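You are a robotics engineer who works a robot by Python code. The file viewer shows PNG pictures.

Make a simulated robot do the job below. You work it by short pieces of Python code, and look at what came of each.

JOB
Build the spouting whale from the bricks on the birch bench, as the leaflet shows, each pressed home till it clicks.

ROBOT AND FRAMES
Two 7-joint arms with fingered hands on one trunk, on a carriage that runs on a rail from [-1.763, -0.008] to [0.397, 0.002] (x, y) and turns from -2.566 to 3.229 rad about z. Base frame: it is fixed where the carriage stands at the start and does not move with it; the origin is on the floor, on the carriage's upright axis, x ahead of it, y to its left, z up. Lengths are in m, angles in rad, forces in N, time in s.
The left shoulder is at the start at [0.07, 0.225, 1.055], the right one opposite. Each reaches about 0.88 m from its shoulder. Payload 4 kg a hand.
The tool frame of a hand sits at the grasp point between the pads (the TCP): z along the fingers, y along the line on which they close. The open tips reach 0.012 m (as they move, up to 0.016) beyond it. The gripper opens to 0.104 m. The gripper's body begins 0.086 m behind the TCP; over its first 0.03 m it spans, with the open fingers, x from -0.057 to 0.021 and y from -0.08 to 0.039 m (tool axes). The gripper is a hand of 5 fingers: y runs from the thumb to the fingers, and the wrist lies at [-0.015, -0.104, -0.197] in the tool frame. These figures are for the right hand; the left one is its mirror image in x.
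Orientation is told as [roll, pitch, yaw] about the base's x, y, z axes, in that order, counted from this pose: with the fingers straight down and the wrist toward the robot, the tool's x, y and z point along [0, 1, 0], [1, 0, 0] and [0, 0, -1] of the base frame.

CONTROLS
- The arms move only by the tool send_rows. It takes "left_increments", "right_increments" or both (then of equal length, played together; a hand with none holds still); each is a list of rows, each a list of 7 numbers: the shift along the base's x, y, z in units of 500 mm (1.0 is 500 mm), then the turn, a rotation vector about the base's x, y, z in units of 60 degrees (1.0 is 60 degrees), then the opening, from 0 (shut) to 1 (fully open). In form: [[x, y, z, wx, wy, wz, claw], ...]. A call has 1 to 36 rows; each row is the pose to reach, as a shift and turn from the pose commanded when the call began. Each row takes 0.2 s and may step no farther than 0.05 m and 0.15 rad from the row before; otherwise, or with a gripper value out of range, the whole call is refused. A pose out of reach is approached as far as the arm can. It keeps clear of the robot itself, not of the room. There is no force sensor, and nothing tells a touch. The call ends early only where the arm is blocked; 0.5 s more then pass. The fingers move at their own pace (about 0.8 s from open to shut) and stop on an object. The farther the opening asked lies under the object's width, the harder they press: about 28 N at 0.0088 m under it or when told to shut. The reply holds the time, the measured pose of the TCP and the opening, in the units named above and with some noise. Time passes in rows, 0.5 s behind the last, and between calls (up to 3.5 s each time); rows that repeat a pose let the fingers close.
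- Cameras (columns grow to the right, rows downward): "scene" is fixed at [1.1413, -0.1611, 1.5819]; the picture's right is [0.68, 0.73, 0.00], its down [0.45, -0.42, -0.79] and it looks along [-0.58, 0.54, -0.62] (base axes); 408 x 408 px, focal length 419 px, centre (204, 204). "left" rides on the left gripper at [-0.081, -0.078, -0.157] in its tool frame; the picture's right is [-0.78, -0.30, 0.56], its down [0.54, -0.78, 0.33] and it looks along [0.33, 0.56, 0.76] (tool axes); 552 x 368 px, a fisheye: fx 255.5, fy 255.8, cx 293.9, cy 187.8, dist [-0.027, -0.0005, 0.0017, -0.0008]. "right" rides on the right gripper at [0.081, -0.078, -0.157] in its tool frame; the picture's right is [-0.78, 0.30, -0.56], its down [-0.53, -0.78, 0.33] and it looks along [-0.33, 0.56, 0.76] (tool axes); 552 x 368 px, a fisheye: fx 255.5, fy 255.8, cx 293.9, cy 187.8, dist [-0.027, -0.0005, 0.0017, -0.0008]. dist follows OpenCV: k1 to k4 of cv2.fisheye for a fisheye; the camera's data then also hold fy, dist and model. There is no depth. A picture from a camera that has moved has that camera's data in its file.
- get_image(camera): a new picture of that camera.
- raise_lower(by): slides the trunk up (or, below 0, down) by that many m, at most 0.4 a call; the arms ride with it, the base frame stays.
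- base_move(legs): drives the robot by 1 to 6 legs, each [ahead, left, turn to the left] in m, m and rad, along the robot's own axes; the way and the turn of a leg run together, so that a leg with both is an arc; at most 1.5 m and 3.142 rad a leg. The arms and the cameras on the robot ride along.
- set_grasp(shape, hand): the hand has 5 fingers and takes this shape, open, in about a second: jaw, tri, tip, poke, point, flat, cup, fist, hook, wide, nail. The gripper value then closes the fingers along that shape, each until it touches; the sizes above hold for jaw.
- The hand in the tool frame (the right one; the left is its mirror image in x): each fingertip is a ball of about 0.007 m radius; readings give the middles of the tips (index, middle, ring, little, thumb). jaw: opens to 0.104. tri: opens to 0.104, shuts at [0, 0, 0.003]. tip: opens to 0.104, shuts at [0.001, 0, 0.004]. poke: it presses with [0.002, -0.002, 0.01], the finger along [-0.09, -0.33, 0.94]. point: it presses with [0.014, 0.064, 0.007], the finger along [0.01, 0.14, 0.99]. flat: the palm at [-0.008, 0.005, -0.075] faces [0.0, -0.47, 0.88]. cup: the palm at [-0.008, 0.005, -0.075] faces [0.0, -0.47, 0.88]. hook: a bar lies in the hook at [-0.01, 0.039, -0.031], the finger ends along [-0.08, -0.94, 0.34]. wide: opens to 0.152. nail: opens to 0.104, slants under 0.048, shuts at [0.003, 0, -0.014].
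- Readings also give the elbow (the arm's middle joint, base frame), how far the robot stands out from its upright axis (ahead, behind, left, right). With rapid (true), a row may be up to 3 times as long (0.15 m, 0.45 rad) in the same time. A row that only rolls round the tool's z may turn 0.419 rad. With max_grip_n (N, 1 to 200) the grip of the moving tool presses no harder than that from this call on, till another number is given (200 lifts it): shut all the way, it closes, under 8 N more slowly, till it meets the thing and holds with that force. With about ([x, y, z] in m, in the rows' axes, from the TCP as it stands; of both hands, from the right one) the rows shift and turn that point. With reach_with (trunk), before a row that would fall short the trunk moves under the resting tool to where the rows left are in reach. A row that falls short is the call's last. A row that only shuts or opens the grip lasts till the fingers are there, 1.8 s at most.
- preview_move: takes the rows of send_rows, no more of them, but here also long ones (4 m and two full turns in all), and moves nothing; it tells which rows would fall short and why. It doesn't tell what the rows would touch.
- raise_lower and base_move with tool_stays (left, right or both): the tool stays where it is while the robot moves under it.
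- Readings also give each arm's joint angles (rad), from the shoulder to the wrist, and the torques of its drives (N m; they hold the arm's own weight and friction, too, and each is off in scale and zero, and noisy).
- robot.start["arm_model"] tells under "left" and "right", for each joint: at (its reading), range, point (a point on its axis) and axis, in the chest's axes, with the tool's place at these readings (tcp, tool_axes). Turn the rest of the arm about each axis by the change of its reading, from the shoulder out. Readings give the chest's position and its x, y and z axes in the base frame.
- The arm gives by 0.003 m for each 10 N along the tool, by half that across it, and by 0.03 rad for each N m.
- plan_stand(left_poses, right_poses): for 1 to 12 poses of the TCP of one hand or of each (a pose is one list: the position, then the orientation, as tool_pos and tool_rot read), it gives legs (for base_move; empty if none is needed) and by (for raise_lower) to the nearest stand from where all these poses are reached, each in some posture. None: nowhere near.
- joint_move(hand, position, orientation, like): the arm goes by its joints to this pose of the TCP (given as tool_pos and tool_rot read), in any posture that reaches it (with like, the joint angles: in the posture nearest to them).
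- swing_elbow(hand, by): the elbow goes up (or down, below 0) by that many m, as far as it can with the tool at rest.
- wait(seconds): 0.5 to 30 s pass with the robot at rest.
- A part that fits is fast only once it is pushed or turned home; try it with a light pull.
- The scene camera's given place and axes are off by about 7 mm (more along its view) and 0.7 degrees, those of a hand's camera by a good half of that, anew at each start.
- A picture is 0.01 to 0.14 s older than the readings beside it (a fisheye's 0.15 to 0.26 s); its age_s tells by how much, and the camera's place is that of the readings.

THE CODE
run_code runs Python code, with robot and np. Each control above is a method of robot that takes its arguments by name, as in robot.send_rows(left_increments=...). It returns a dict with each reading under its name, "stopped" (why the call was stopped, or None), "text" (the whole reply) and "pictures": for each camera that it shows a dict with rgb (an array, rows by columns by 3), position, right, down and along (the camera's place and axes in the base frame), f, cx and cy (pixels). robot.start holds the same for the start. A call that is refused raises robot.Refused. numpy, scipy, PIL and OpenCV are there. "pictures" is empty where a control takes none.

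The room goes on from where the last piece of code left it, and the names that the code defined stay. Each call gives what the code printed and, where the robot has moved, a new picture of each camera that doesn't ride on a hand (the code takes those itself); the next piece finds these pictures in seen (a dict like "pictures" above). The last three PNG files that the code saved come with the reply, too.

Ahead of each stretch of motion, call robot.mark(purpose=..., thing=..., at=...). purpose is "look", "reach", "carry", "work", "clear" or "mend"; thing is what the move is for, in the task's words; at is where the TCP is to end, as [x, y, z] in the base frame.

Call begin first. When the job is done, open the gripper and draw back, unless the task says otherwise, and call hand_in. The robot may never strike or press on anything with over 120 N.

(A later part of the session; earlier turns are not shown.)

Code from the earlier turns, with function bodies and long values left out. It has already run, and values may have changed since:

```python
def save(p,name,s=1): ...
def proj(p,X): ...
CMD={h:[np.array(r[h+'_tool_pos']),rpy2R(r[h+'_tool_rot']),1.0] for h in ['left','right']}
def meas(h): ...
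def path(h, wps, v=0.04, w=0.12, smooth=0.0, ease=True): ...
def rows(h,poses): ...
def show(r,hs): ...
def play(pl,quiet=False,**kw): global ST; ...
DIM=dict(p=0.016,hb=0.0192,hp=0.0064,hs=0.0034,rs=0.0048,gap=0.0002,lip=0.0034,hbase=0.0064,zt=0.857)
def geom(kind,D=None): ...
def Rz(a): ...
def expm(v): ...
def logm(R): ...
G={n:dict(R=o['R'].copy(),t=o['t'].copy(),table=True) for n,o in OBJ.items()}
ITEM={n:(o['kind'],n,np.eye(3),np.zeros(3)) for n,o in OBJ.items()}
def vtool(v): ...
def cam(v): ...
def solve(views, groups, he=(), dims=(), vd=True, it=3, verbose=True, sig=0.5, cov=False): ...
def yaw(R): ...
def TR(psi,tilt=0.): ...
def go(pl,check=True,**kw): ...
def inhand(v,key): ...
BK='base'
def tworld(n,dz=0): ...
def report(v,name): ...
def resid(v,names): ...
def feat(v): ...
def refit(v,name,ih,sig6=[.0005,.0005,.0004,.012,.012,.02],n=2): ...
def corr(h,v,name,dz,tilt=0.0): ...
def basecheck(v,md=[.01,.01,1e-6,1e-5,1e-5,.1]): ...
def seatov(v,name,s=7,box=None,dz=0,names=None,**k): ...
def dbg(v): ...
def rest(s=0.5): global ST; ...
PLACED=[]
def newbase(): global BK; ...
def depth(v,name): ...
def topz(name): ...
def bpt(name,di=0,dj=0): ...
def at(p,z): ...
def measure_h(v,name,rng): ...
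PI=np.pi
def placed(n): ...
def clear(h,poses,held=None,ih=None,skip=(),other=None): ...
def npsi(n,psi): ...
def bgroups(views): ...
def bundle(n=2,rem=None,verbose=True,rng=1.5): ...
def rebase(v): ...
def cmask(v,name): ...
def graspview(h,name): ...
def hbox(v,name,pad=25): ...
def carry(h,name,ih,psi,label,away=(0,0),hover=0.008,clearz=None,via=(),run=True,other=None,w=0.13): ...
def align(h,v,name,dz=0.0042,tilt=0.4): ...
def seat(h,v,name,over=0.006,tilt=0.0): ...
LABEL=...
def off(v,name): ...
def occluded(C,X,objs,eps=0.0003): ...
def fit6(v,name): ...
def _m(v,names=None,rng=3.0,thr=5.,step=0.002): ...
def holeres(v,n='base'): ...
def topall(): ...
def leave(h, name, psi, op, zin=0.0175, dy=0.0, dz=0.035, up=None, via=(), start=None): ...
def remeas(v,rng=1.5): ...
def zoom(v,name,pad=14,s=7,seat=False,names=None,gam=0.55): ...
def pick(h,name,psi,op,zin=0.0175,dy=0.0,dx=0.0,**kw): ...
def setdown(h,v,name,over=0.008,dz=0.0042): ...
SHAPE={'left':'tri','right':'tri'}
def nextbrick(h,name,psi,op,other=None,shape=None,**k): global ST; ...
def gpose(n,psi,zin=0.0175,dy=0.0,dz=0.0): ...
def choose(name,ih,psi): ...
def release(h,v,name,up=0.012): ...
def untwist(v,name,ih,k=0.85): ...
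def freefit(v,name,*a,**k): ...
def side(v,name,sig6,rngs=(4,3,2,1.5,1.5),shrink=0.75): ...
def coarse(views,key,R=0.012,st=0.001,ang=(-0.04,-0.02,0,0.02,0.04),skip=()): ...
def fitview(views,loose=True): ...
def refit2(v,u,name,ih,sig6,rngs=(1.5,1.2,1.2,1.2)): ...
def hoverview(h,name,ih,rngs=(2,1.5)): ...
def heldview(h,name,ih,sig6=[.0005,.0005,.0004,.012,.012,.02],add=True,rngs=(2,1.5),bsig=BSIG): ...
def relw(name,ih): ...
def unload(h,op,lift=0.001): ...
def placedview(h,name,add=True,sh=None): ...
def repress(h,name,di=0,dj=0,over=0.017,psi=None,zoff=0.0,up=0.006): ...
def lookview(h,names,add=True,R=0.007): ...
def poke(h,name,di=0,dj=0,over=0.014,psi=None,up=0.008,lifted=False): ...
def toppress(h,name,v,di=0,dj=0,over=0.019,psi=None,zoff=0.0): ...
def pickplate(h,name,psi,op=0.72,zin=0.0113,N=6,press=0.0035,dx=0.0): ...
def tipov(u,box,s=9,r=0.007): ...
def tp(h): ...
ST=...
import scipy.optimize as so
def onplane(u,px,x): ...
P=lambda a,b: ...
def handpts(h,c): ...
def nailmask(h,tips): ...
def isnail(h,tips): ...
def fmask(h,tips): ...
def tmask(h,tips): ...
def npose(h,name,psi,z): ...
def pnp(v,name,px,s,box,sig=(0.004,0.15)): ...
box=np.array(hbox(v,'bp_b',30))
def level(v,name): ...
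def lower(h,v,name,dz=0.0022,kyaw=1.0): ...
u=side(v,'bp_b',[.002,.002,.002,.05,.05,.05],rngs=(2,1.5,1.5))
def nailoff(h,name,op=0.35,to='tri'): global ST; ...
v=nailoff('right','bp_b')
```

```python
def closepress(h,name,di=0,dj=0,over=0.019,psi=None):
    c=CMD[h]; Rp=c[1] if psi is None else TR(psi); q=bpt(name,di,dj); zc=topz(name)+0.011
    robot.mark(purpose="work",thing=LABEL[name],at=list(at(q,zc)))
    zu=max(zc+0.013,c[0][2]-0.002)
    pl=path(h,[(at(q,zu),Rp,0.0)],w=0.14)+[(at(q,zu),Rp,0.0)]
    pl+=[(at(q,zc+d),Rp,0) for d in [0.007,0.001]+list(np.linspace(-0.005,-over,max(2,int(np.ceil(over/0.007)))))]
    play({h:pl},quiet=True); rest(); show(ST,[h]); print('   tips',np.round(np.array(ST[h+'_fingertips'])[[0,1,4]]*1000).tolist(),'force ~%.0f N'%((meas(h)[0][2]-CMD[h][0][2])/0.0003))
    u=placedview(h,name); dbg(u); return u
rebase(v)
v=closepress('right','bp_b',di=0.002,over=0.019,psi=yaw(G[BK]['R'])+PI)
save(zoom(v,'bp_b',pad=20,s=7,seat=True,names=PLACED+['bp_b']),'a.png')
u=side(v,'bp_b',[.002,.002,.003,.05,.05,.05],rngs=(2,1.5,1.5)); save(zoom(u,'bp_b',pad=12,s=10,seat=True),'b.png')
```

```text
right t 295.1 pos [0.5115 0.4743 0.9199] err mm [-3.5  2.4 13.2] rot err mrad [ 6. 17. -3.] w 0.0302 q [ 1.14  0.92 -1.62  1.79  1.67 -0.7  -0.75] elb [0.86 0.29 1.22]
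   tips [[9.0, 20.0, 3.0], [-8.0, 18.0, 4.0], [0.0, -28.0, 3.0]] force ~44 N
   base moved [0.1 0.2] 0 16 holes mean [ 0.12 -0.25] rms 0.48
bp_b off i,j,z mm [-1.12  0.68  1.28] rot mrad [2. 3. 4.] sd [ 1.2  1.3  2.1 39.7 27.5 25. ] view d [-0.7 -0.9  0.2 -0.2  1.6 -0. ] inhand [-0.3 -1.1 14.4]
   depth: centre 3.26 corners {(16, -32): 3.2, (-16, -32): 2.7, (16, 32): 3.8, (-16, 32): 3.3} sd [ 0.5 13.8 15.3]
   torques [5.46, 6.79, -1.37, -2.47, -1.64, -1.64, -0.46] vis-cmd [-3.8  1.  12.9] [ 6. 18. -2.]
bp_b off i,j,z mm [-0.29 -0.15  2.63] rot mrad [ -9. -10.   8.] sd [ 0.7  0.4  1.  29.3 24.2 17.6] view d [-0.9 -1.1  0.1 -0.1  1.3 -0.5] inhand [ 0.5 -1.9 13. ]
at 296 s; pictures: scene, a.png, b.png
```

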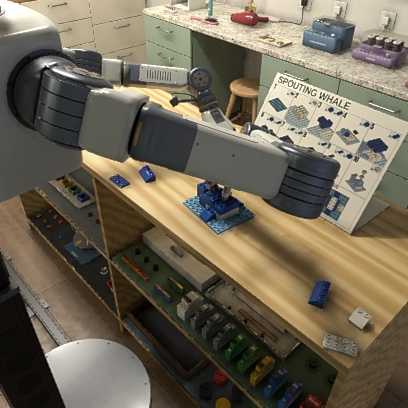

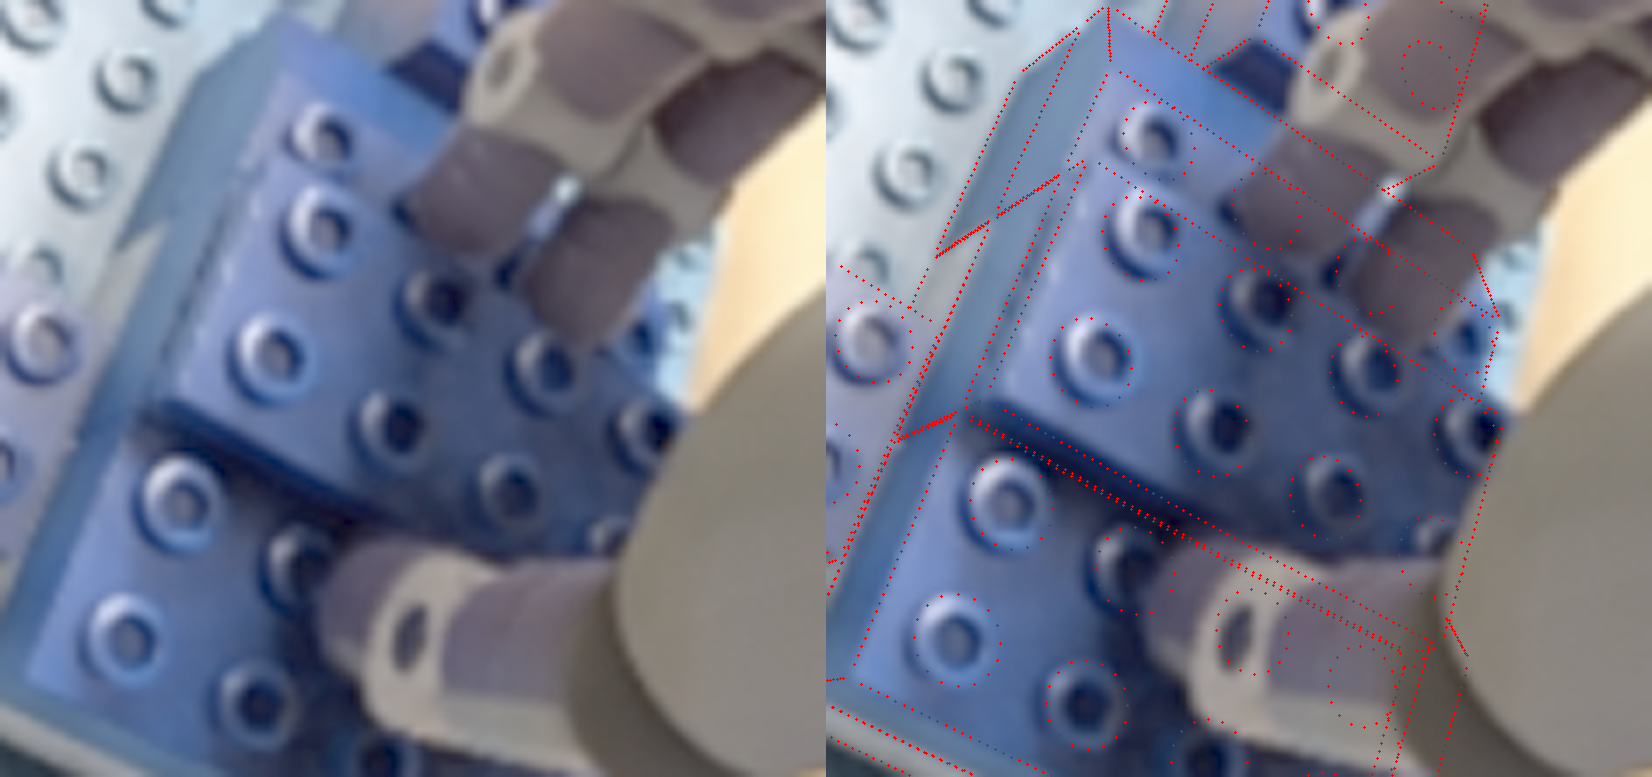

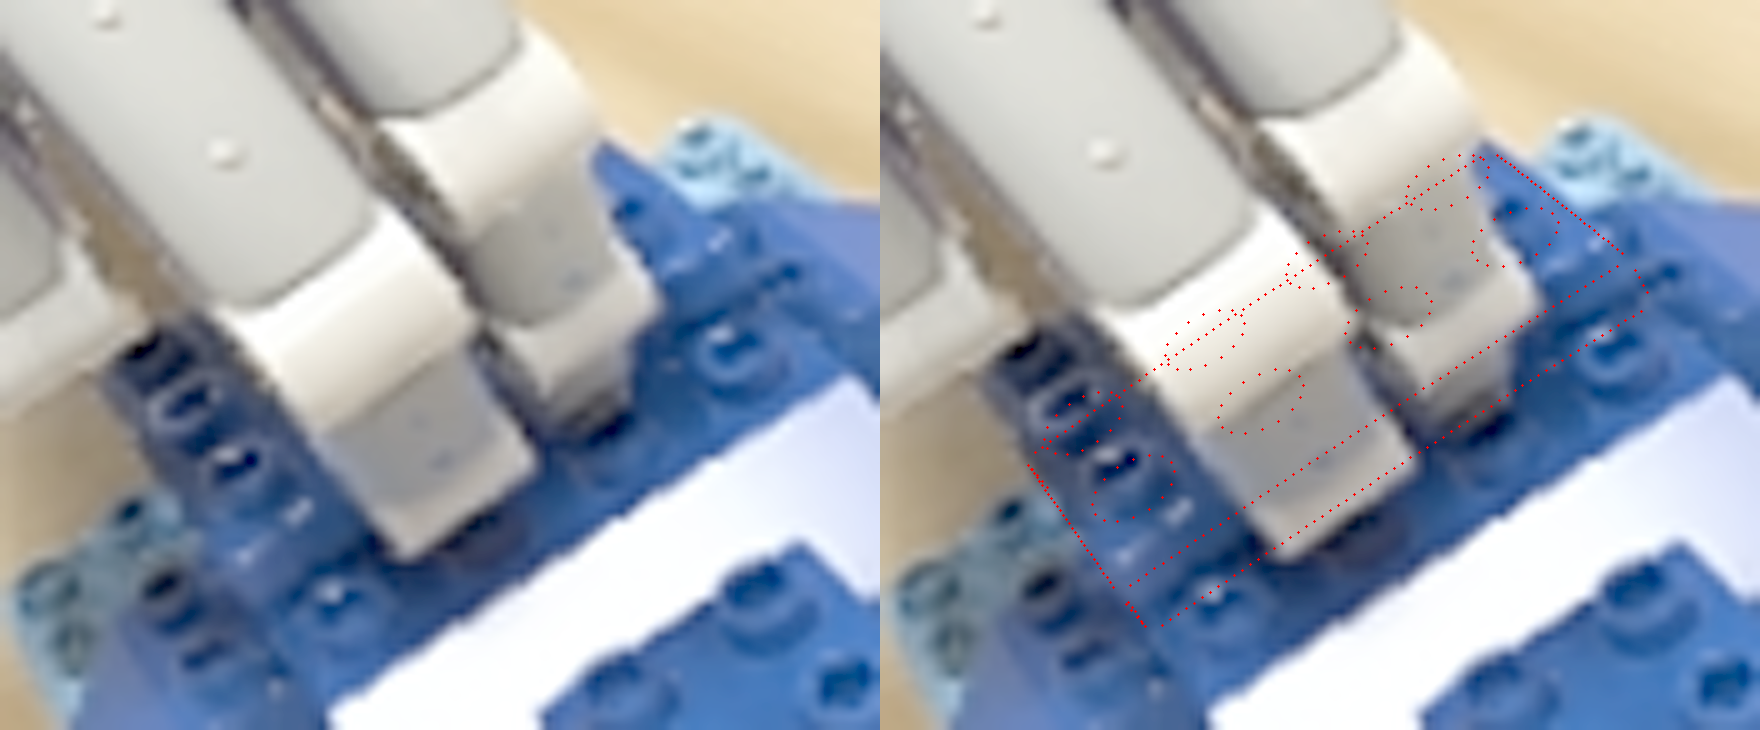

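```python
h='right'; name='bp_b'
c=CMD[h]; z0=meas(h)[0][2]; zc=topz(name)+0.011; zu=zc+0.012
robot.mark(purpose="mend",thing=LABEL[name],at=list(at(bpt(name),zc)))
play({h:[(at(c[0],z0-0.005),c[1],0.42),(at(c[0],z0+0.002),c[1],0.45),(at(c[0],zu),c[1],0.45),(at(c[0],zu),c[1],0.45),(at(c[0],zu),c[1],0.0)]},max_grip_n=200); tp(h)
v=placedview(h,name); save(zoom(v,name,pad=20,s=6),'a.png')
```

```text
right t 300.1 pos [0.5143 0.472  0.9381] err mm [-0.7  0.1  0.4] rot err mrad [ 0. -7.  2.] w 0.0001 q [ 1.18  0.94 -1.61  1.83  1.64 -0.74 -0.69] elb [0.87 0.29 1.23]
  t 300.1 w 0.0001 [[7.6, 2.2, 3.0], [-8.3, 2.9, 3.0], [0.3, -3.9, 1.8]] z 0.9381
   coarse base_300.1 [4. 0.] 0
   base moved [ 3.3 -0.5] -1 14 holes mean [ 0.1  -0.21] rms 0.46
bp_b off i,j,z mm [-0.92  0.49  0.3 ] rot mrad [ -5. -16.  -8.] sd [ 1.4  1.4  2.5 43.6 39.1 30.4] view d [-0.6  0.5 -0.2  0.9  1.8 -1.4] inhand [-0.3 -0.8 33.6]
   depth: centre 2.70 corners {(16, -32): 3.5, (-16, -32): 1.8, (16, 32): 3.6, (-16, 32): 1.9} sd [ 0.6 21.  15.2]
at 300 s; pictures: scene, a.png
```

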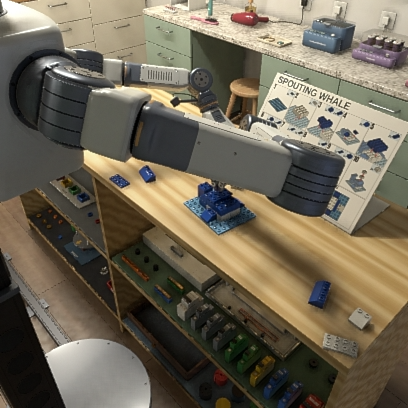

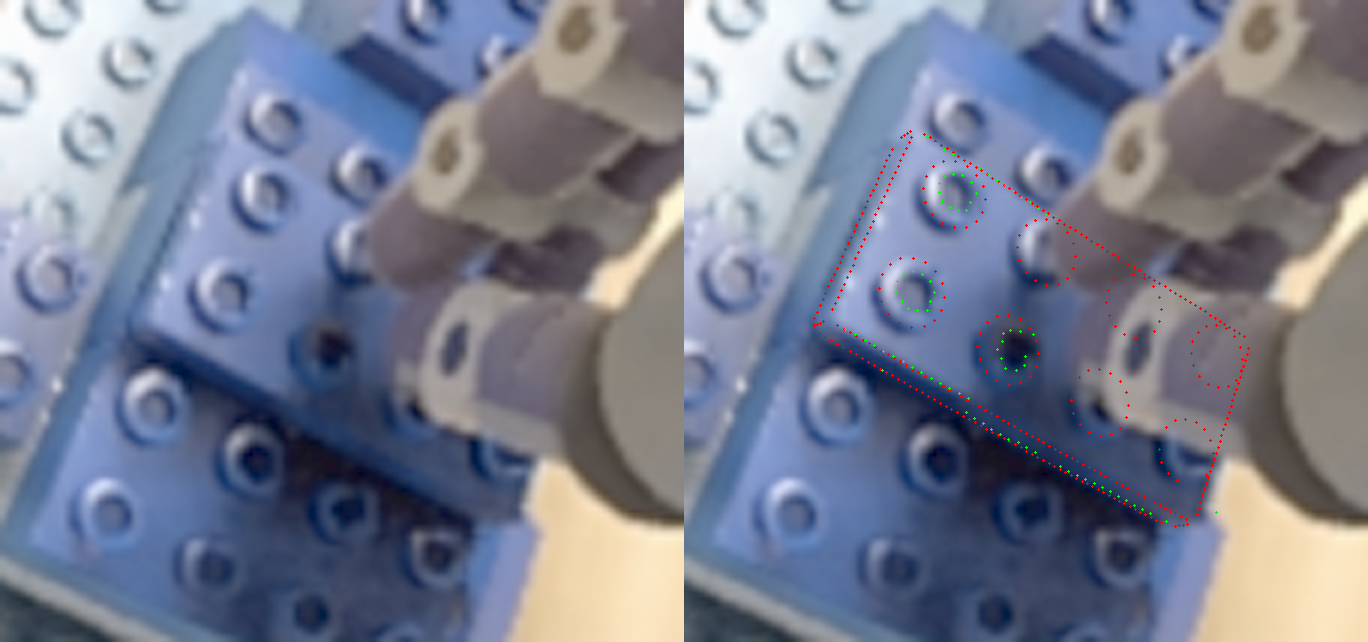

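```python
def pressnow(h,name,di=0,dj=0,over=0.019,zoff=0.0):
    c=CMD[h]; q=bpt(name,di,dj); zc=topz(name)+0.011+zoff
    robot.mark(purpose="work",thing=LABEL[name],at=list(at(q,zc)))
    pl=[(at(q,zc+d),c[1],0) for d in [0.007,0.001]+list(np.linspace(-0.005,-over,max(2,int(np.ceil(over/0.007)))))]
    play({h:pl},quiet=True); rest(); show(ST,[h]); print('   tips',np.round(np.array(ST[h+'_fingertips'])[[0,1,4]]*1000).tolist(),'force ~%.0f N'%((meas(h)[0][2]-CMD[h][0][2])/0.0003))
    u=placedview(h,name); dbg(u); return u
v=pressnow('right','bp_b',di=0.002,over=0.019)
save(zoom(v,'bp_b',pad=20,s=7,seat=True,names=PLACED+['bp_b']),'a.png')
u=side(v,'bp_b',[.002,.002,.003,.05,.05,.05],rngs=(2,1.5,1.5)); save(zoom(u,'bp_b',pad=12,s=10,seat=True),'b.png')
```

```text
right t 302.1 pos [0.5174 0.4716 0.9226] err mm [-0.8  0.2 15.9] rot err mrad [16.  3. -1.] w 0.0001 q [ 1.16  0.93 -1.64  1.8   1.66 -0.7  -0.73] elb [0.86 0.29 1.23]
   tips [[7.0, -1.0, 4.0], [-9.0, -0.0, 2.0], [-0.0, -2.0, 1.0]] force ~53 N
   base moved [ 0.3 -0.1] -1 15 holes mean [ 0.08 -0.2 ] rms 0.38
bp_b off i,j,z mm [ 0.05 -0.04 -0.22] rot mrad [ 0. -6.  1.] sd [ 1.3  1.3  2.2 42.2 29.6 28.1] view d [-0.5  0.4 -0.   1.5  1.1 -0.8] inhand [ 0.9 -0.4 18.9]
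   depth: centre -0.35 corners {(16, -32): -0.3, (-16, -32): -0.4, (16, 32): -0.3, (-16, 32): -0.4} sd [ 0.7 23.9 16.4]
   torques [3.27, 2.55, -2.53, -2.0, -0.95, -0.89, -0.26] vis-cmd [-1.8  0.7 15.9] [17.  3. -1.]
bp_b off i,j,z mm [ 0.13  0.01 -0.2 ] rot mrad [ 5. -7. -4.] sd [ 0.7  0.4  1.1 34.8 25.9 22.2] view d [-0.7  0.3 -0.   1.6  0.8 -1. ] inhand [ 0.9 -0.5 18.9]
at 302 s; pictures: scene, a.png, b.png
```

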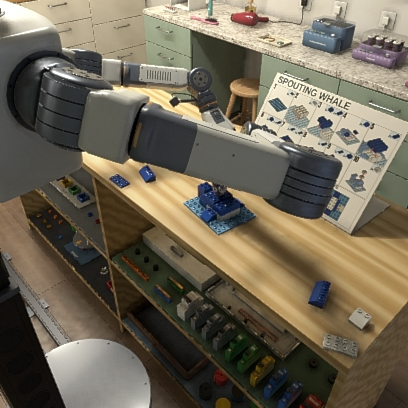

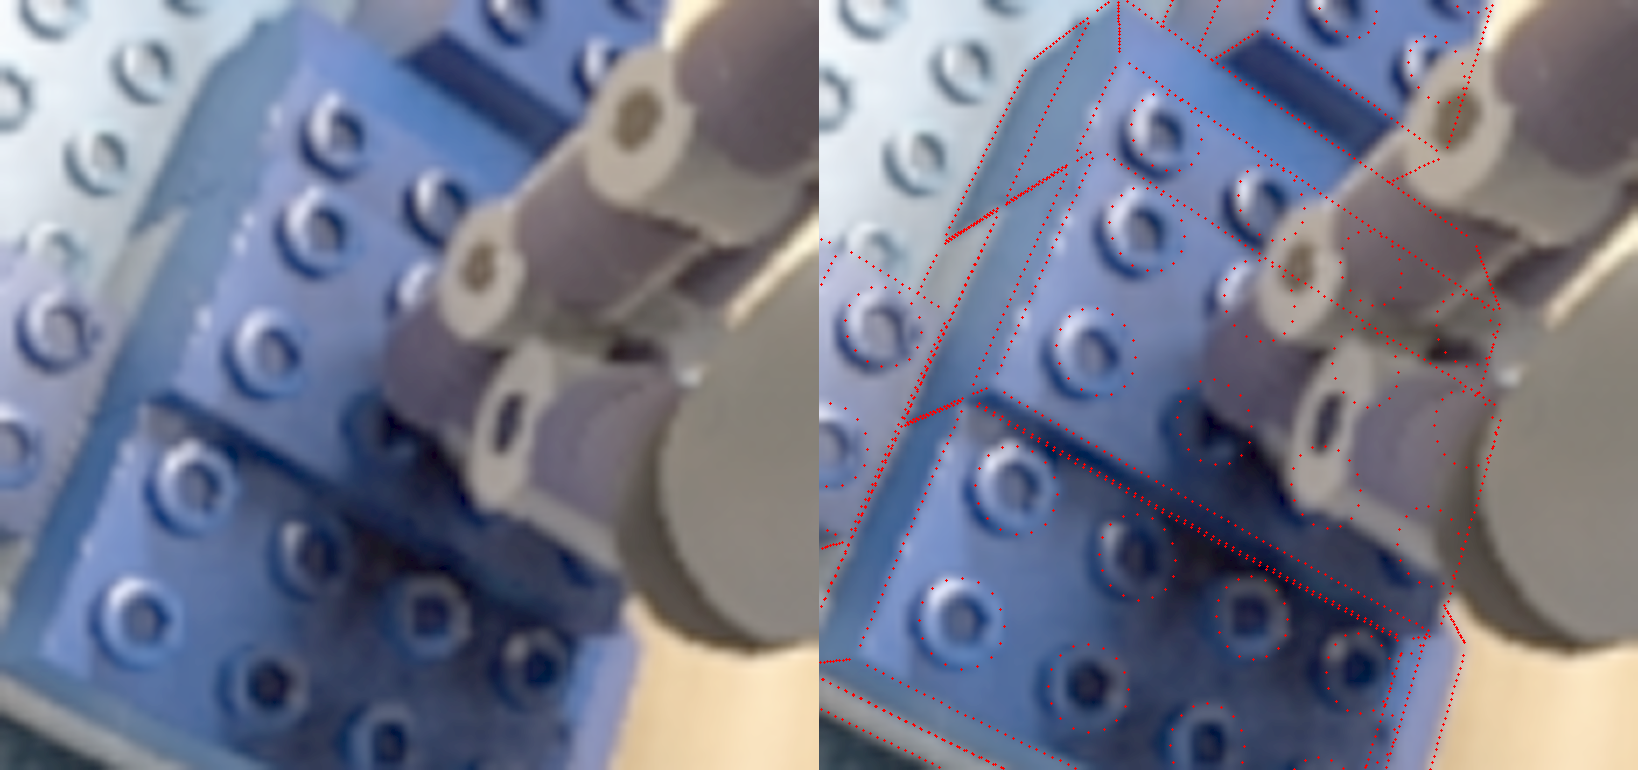

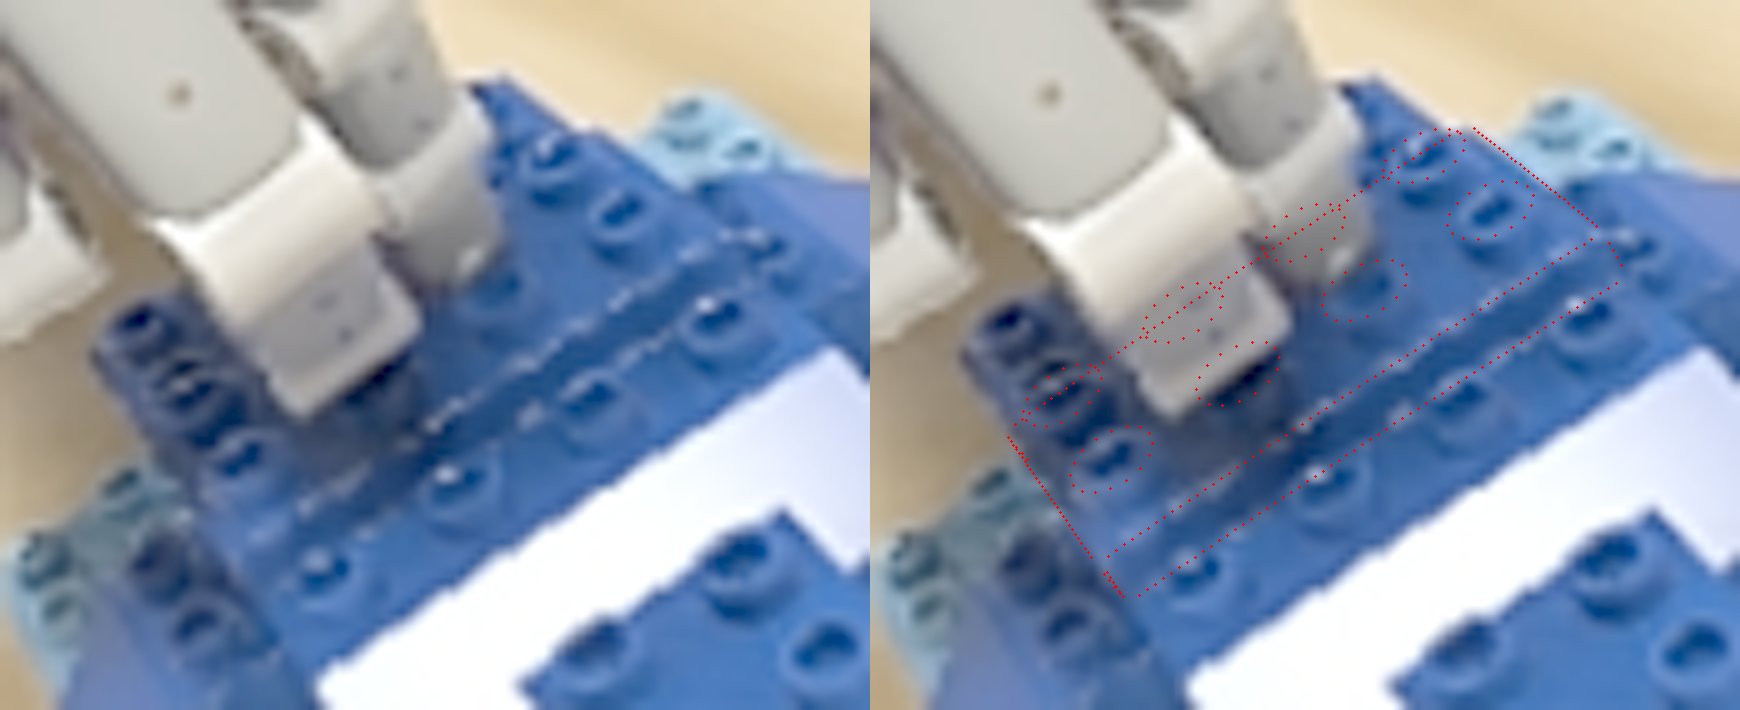

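```python
placed('bp_b')
vr=nextbrick('right','s24c',1.92,0.78,zin=0.0165,dy=0.002)
if vr: save(vr['pic']['rgb'],'a.png')
vl=lookview('left',['kp'],add=False); save(zoom(vl,'base',pad=10,s=4,names=PLACED+['base']),'b.png')
h='left'; name='kp'
p,R=npose(h,name,1.5,0.040); pl=path(h,[(p,R,0.9)],w=0.14,smooth=0.4)
print(min(clear(h,pl).values()), robot.preview_move(left_increments=rows(h,pl))['text'])
```

```text
right 14 rows, clearance mm: [('bp_b', np.float64(3.9), 0), ('b24b', np.float64(10.3), 0), ('b24c', np.float64(11.8), 0), ('s24a', np.float64(13.9), 0)] other 102
right t 306.1 pos [0.8782 0.4286 0.913 ] err mm [2.1 0.3 2.4] rot err mrad [-4. -0.  0.] w 0.0791 q [ 0.96  1.64 -1.66  1.74  1.88 -0.27 -0.53] elb [0.95 0.09 1.31]
view d [-0.5  0.3  0.2  0.3 -0.2  0.2] base moved [0.9 1. ] -5 no holes {'s24c': ([0.5, 0.4], 0)}
view d [ 0.1 -0.1  0.2 -0.7  0.5  0.1] base moved [-0.2  0. ] 1 15 holes mean [ 0.06 -0.11] rms 0.32 {'kp': ([-0.0, -0.1], 1)}
left 13 rows, clearance mm: [('kp', np.float64(27.0), 4), ('table', np.float64(28.0), 12), ('w22b', np.float64(30.0), 1), ('leaflet', np.float64(31.5), 11)] other 372
0.02698834989222996 every row is in reach
left fingertips at the last pose, as now bent (base frame): [[0.377, 0.65, 0.895], [0.359, 0.651, 0.896], [0.34, 0.599, 0.956], [0.329, 0.599, 0.962], [0.362, 0.558, 0.897]]
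at 306 s; pictures: scene, a.png, b.png
```

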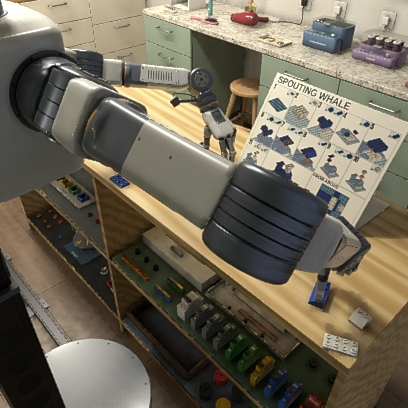

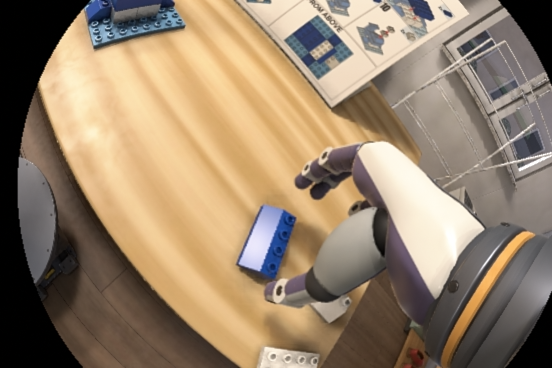

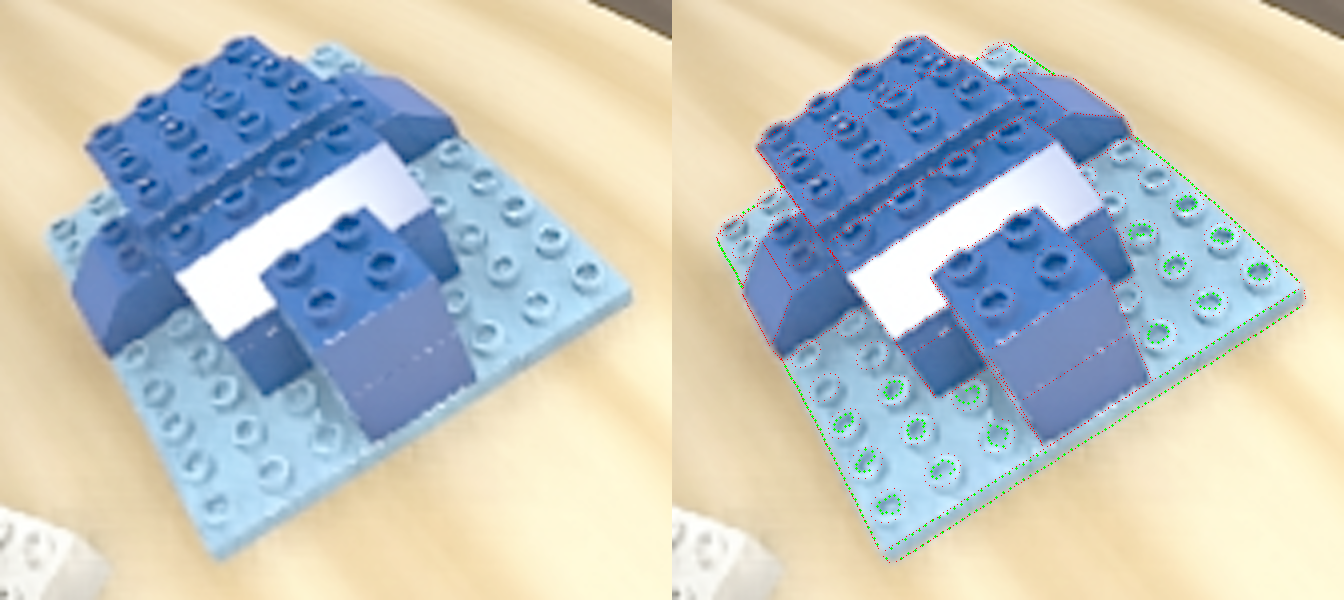

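```python
def npose(h,name,psi,z,xo=0.0025):
    R=TR(npsi(name,psi)); sx=1 if h=='right' else -1
    return at(G[ITEM[name][1]]['t']-R@np.array([sx*xo,-0.0005,0]),DIM['zt']+z),R
h='left'; name='kp'; op=0.34
robot.mark(purpose="reach",thing=LABEL[name],at=list(npose(h,name,1.5,0.001)[0]))
ST=robot.set_grasp(shape='nail',hand=h); SHAPE[h]='nail'; CMD[h][2]=1.0
p,R=npose(h,name,1.5,0.018); c=CMD[h]
pl=path(h,[(at(p,c[0][2]-0.004),expm(0.45*logm(R@c[1].T))@c[1],op),(p,R,op)],w=0.14,smooth=0.5); pl+=[pl[-1]]
if min(clear(h,pl).values())>0.002 and go({h:pl}):
    rest(); tp(h); vl=lookview(h,[name],add=False); save(tipov(vl,[215,130,365,320],s=6),'a.png'); save(zoom(vl,name,gam=0.4),'b.png')
```

```text
left 14 rows, clearance mm: [('kp', np.float64(16.1), 12), ('w22b', np.float64(23.1), 0), ('table', np.float64(24.5), 12), ('leaflet', np.float64(49.7), 10)] other 375
left t 310.1 pos [0.3649 0.604  0.8765] err mm [-0.2 -0.  -0.6] rot err mrad [-2. -3.  6.] w 0.0354 q [ 0.88  0.27 -1.29  1.4   0.35 -1.16  1.09] elb [0.08 0.32 1.11]
  t 310.6 w 0.0354 [[-1.9, 25.0, -14.1], [8.5, -3.8, -47.3], [-0.9, -26.2, -15.2]] z 0.8766
view d [-0.7  1.2  0.3  0.1 -0.1  0.5] base moved [ 0.  -0.3] 1 12 holes mean [-0.59 -0.04] rms 0.62 {'kp': ([-0.2, 0.3], -7)}
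at 311 s; pictures: scene, a.png, b.png
```

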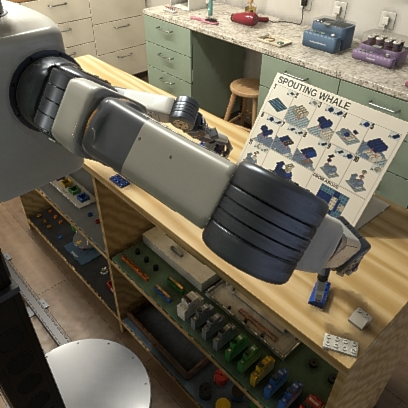

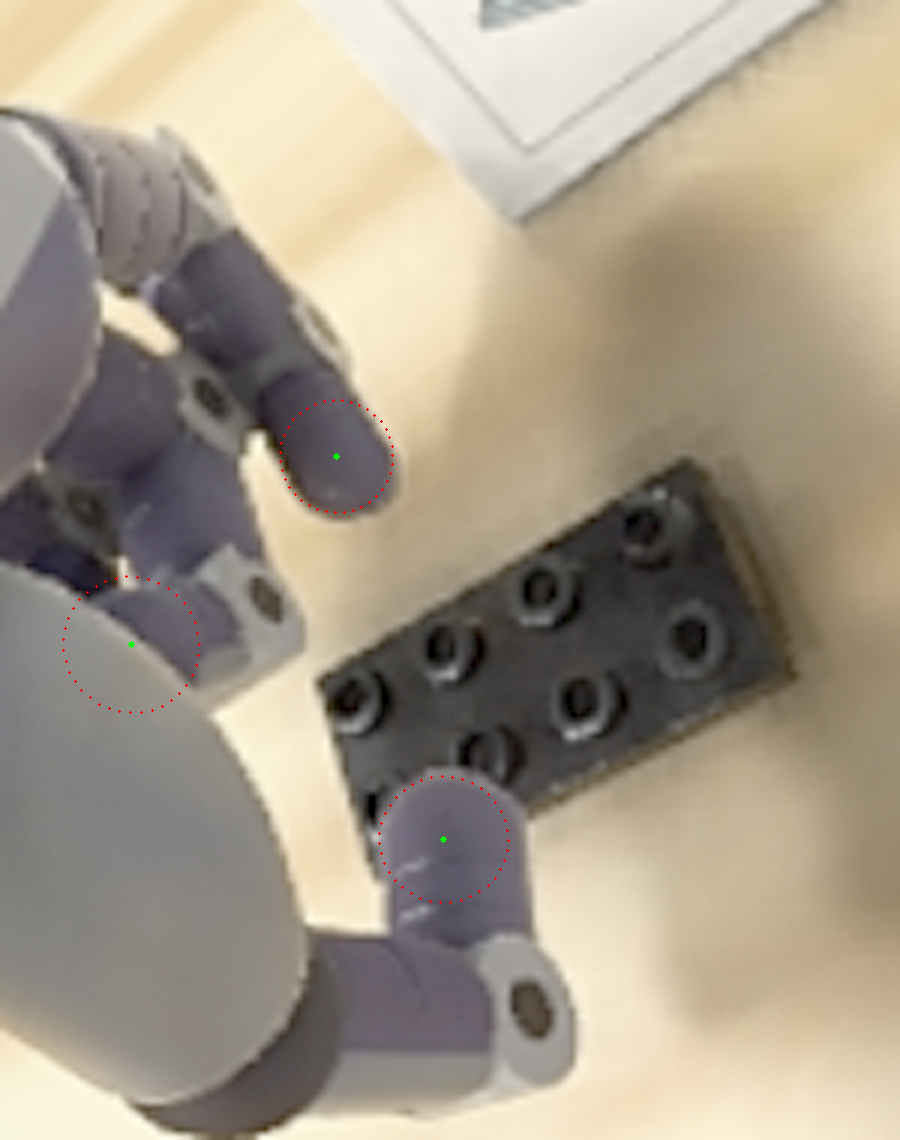

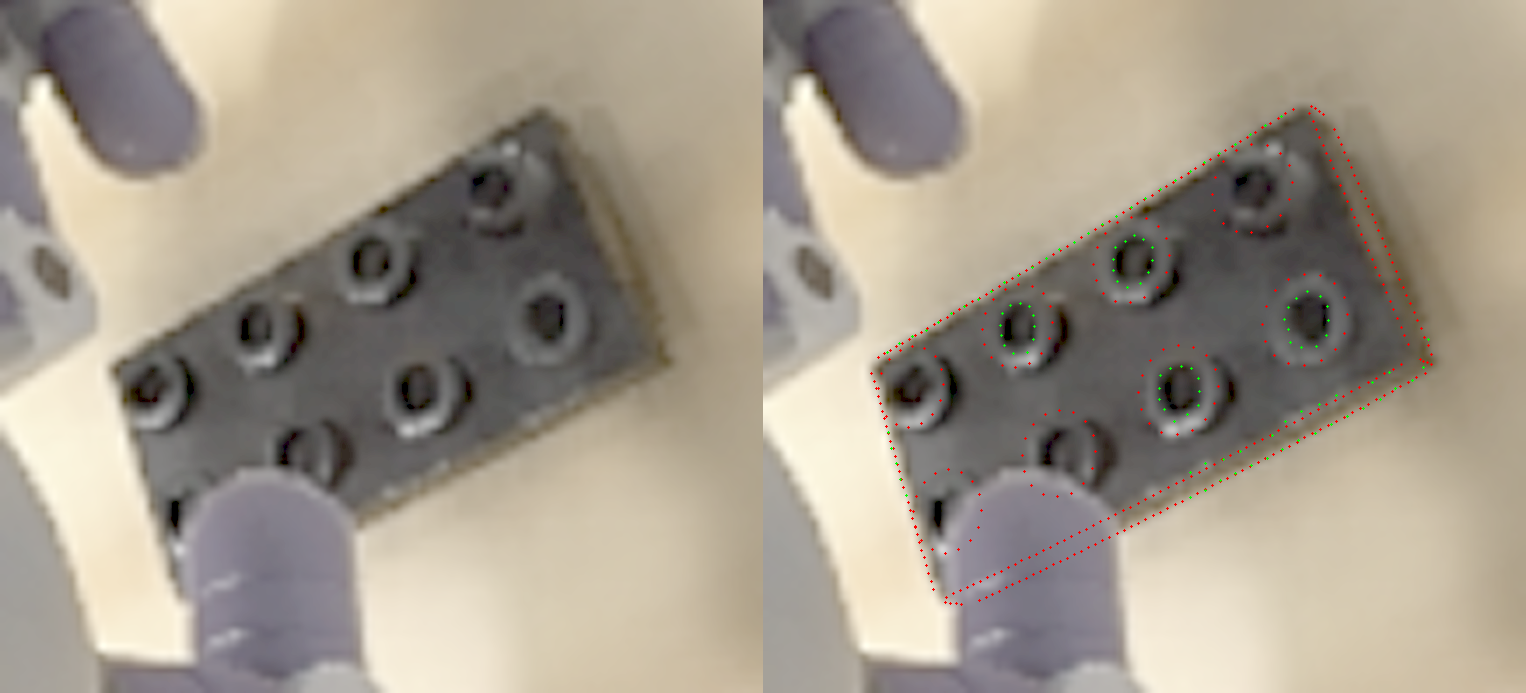

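```python
p,R=npose(h,name,1.5,0.0002)
pl=path(h,[(p,R,op,0.007)])+[(p,R,op)]
go({h:pl}); tp(h)
play({h:[(p,R,0.0)]*2},max_grip_n=5,quiet=True); tp(h); rest(); tp(h)
v,IH=graspview(h,name); dbg(v); save(zoom(v,name,gam=0.4),'a.png')
```

```text
left t 311.9 pos [0.366  0.6012 0.859 ] err mm [ 1.1 -3.2 -0.3] rot err mrad [-2. -3.  2.] w 0.0354 q [ 0.85  0.26 -1.3   1.36  0.32 -1.13  1.09] elb [0.08 0.31 1.1 ]
  t 311.9 w 0.0354 [[-1.9, 25.0, -14.1], [8.5, -3.8, -47.3], [-0.9, -26.2, -15.2]] z 0.8590
  t 313.6 w 0.0167 [[-3.0, 14.5, -13.6], [8.5, -3.6, -50.3], [-3.3, -18.7, -14.0]] z 0.8607
  t 314.1 w 0.0181 [[-3.0, 14.5, -13.6], [8.9, -3.6, -54.3], [-1.6, -17.8, -16.0]] z 0.8602
kp moved [ 0.9 -3.1  0. ] [1. 0. 8.] inhand [-2.6 -1.8  1.3] view d [-0.9  1.1 -0.3  0.3  0.6  0.4] tips [[-3.0, 14.0, -14.0], [9.0, -4.0, -54.0], [-2.0, -18.0, -16.0]]
   torques [16.94, -2.28, 5.81, 4.61, -0.5, 0.3, 0.06] vis-cmd [ 0.9 -1.8  1.1] [-2. -1.  2.]
at 314 s; pictures: scene, a.png
```

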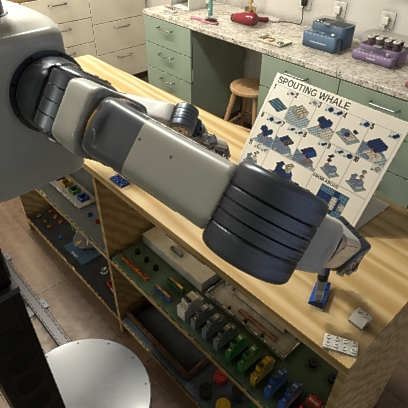

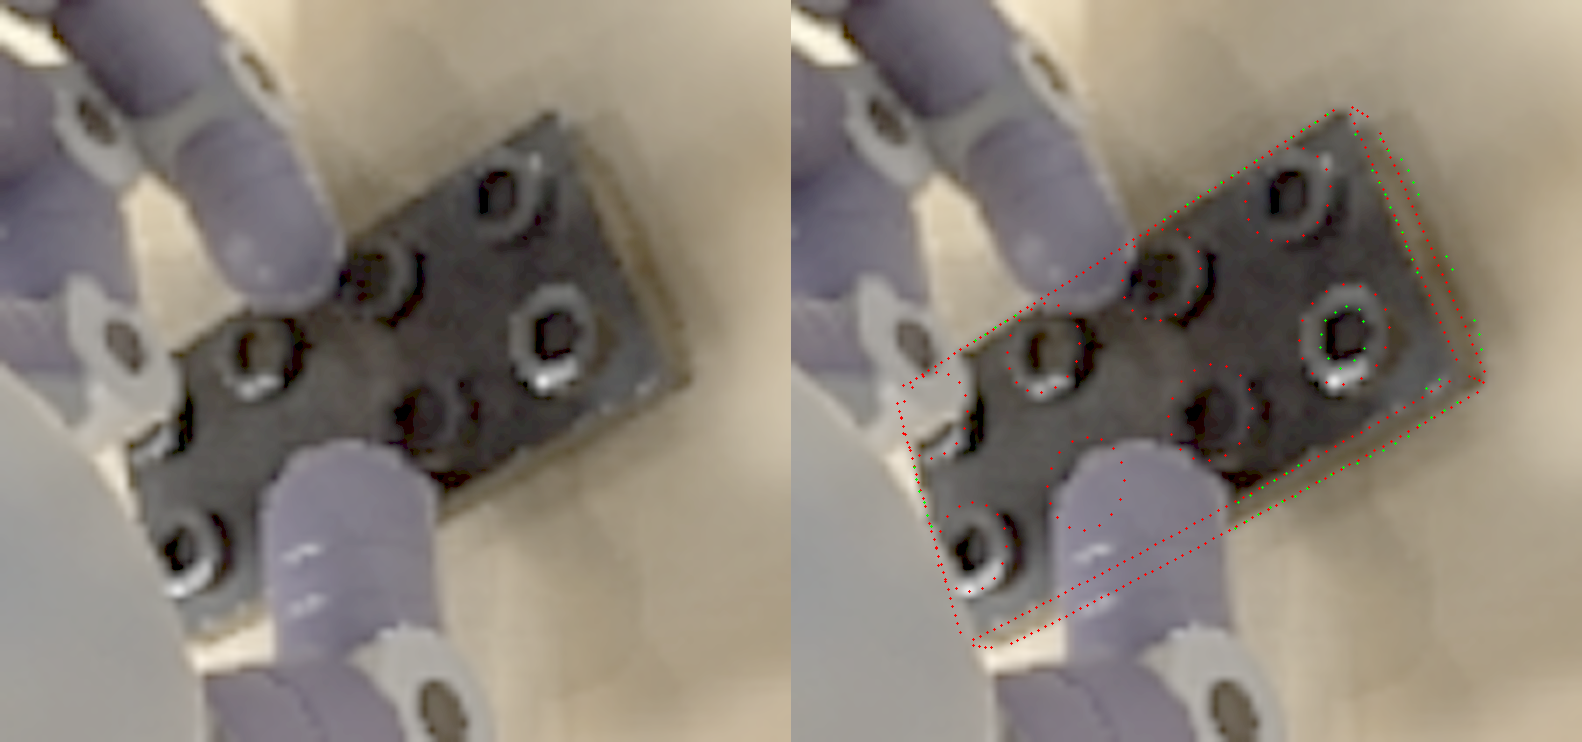

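```python
robot.mark(purpose="carry",thing=LABEL[name],at=list(tworld(name)[1]+[0,0,0.001]))
c=CMD[h]; play({h:[(c[0]+[0,0,d],c[1],0.0) for d in (0.005,0.012,0.02)]}); tp(h); rest(); tp(h)
v=heldview(h,name,IH,sig6=[.002,.002,.002,.06,.06,.06],rngs=(3,2)); IH2=inhand(v,v['key']); print(np.round(IH2[0]*1000,1),np.round(logm(IH2[1]@IH[1].T)*1000),np.round(v['sd']*1000,1)); save(zoom(v,name,gam=0.4),'a.png'); dbg(v)
```

```text
left t 315.2 pos [0.3649 0.6046 0.8804] err mm [-0.   0.2  1.1] rot err mrad [-2. -3.  3.] w 0.0181 q [ 0.89  0.27 -1.3   1.41  0.36 -1.17  1.09] elb [0.08 0.32 1.11]
  t 315.2 w 0.0181 [[-3.0, 14.5, -13.6], [8.9, -3.6, -54.3], [-1.6, -17.8, -16.0]] z 0.8804
  t 315.7 w 0.0161 [[-3.0, 14.5, -13.6], [9.6, -3.0, -53.1], [-1.6, -17.4, -15.0]] z 0.8803
   base moved [-0. -0.] 0 12 holes mean [-0.54  0.  ] rms 0.56 | held no holes
[-2.2 -1.8  1.5] [-29.  -7.  -2.] [ 0.6  0.8  1.2 29.2 20.3 15.4]
   torques [17.56, -2.23, 6.27, 4.71, -0.57, 0.32, 0.1] vis-cmd [0.5 0.1 1. ] [-0. -1.  2.]
at 316 s; pictures: scene, a.png
```

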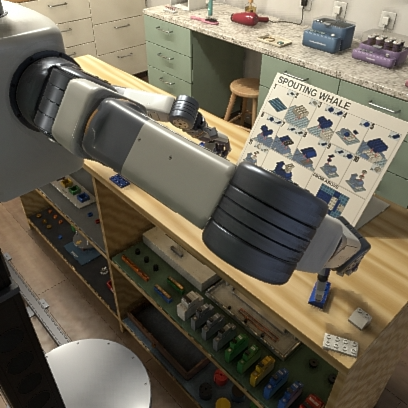

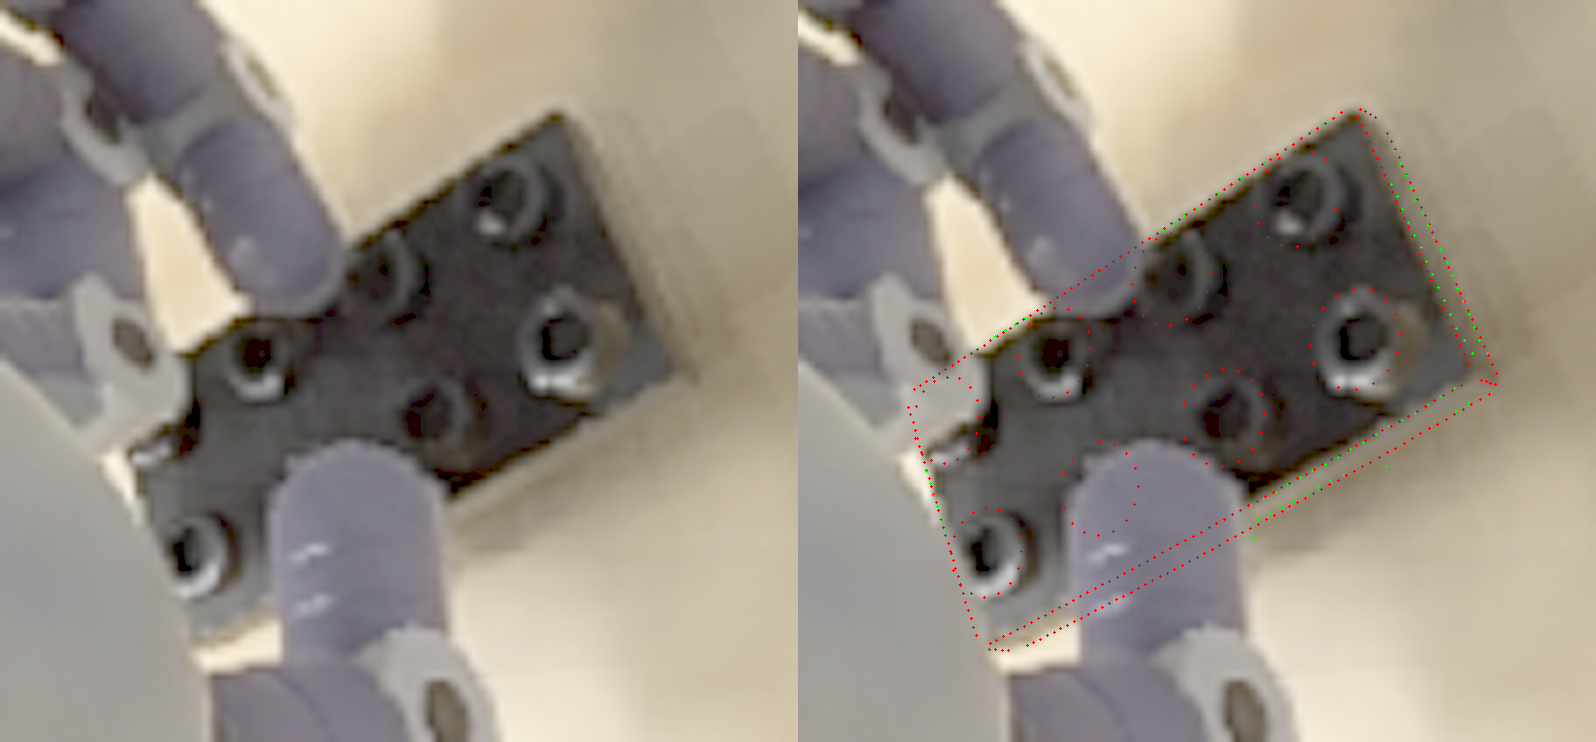

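```python
rebase(v)
IH=((IH[0]+IH2[0])/2, expm(0.4*logm(IH2[1]@IH[1].T))@IH[1])
v=carry('left','kp',IH,-0.12,LABEL['kp'],away=(0.003,0),hover=0.009,clearz=0.069)
if v: tp(h); save(zoom(v,'kp',pad=30,s=5,names=PLACED+['kp','base'],gam=0.45),'a.png'); save(zoom(v,'kp',gam=0.35),'b.png')
```

```text
left 18 rows, clearance mm: [('bp_b', np.float64(3.4), 16), ('b24c', np.float64(4.6), 16), ('b24b', np.float64(5.7), 16), ('s24a', np.float64(19.7), 9)] other 234
left t 319.9 pos [0.5535 0.4654 0.9137] err mm [ 0.5 -4.  -0.5] rot err mrad [ 1. -5. -5.] w 0.017 q [ 1.06  0.02 -1.48  1.25  1.42 -0.94 -0.64] elb [0.16 0.37 1.15]
   base moved [-0.   0.3] 0 16 holes mean [0.38 0.08] rms 0.48 | held 2 holes mean [0.15 0.1 ] rms 0.30
kp off i,j,z mm [ 4.19 -3.89  8.24] rot mrad [ 1. -2. 21.] sd [ 0.5  0.5  0.4  9.7 13.4 10.4] view d [ 0.7  0.2  0.2 -0.3  0.7  0.3] inhand [-2.6 -2.1  1.5]
   torques [18.21, -3.63, 6.99, 4.16, 0.31, 0.54, 0.12] vis-cmd [ 1.1 -3.5 -0.6] [ 2. -4. -5.]
  t 319.9 w 0.0170 [[-3.0, 14.5, -13.6], [9.6, -3.0, -53.1], [-3.0, -17.5, -15.6]] z 0.9137
at 320 s; pictures: scene, a.png, b.png
```

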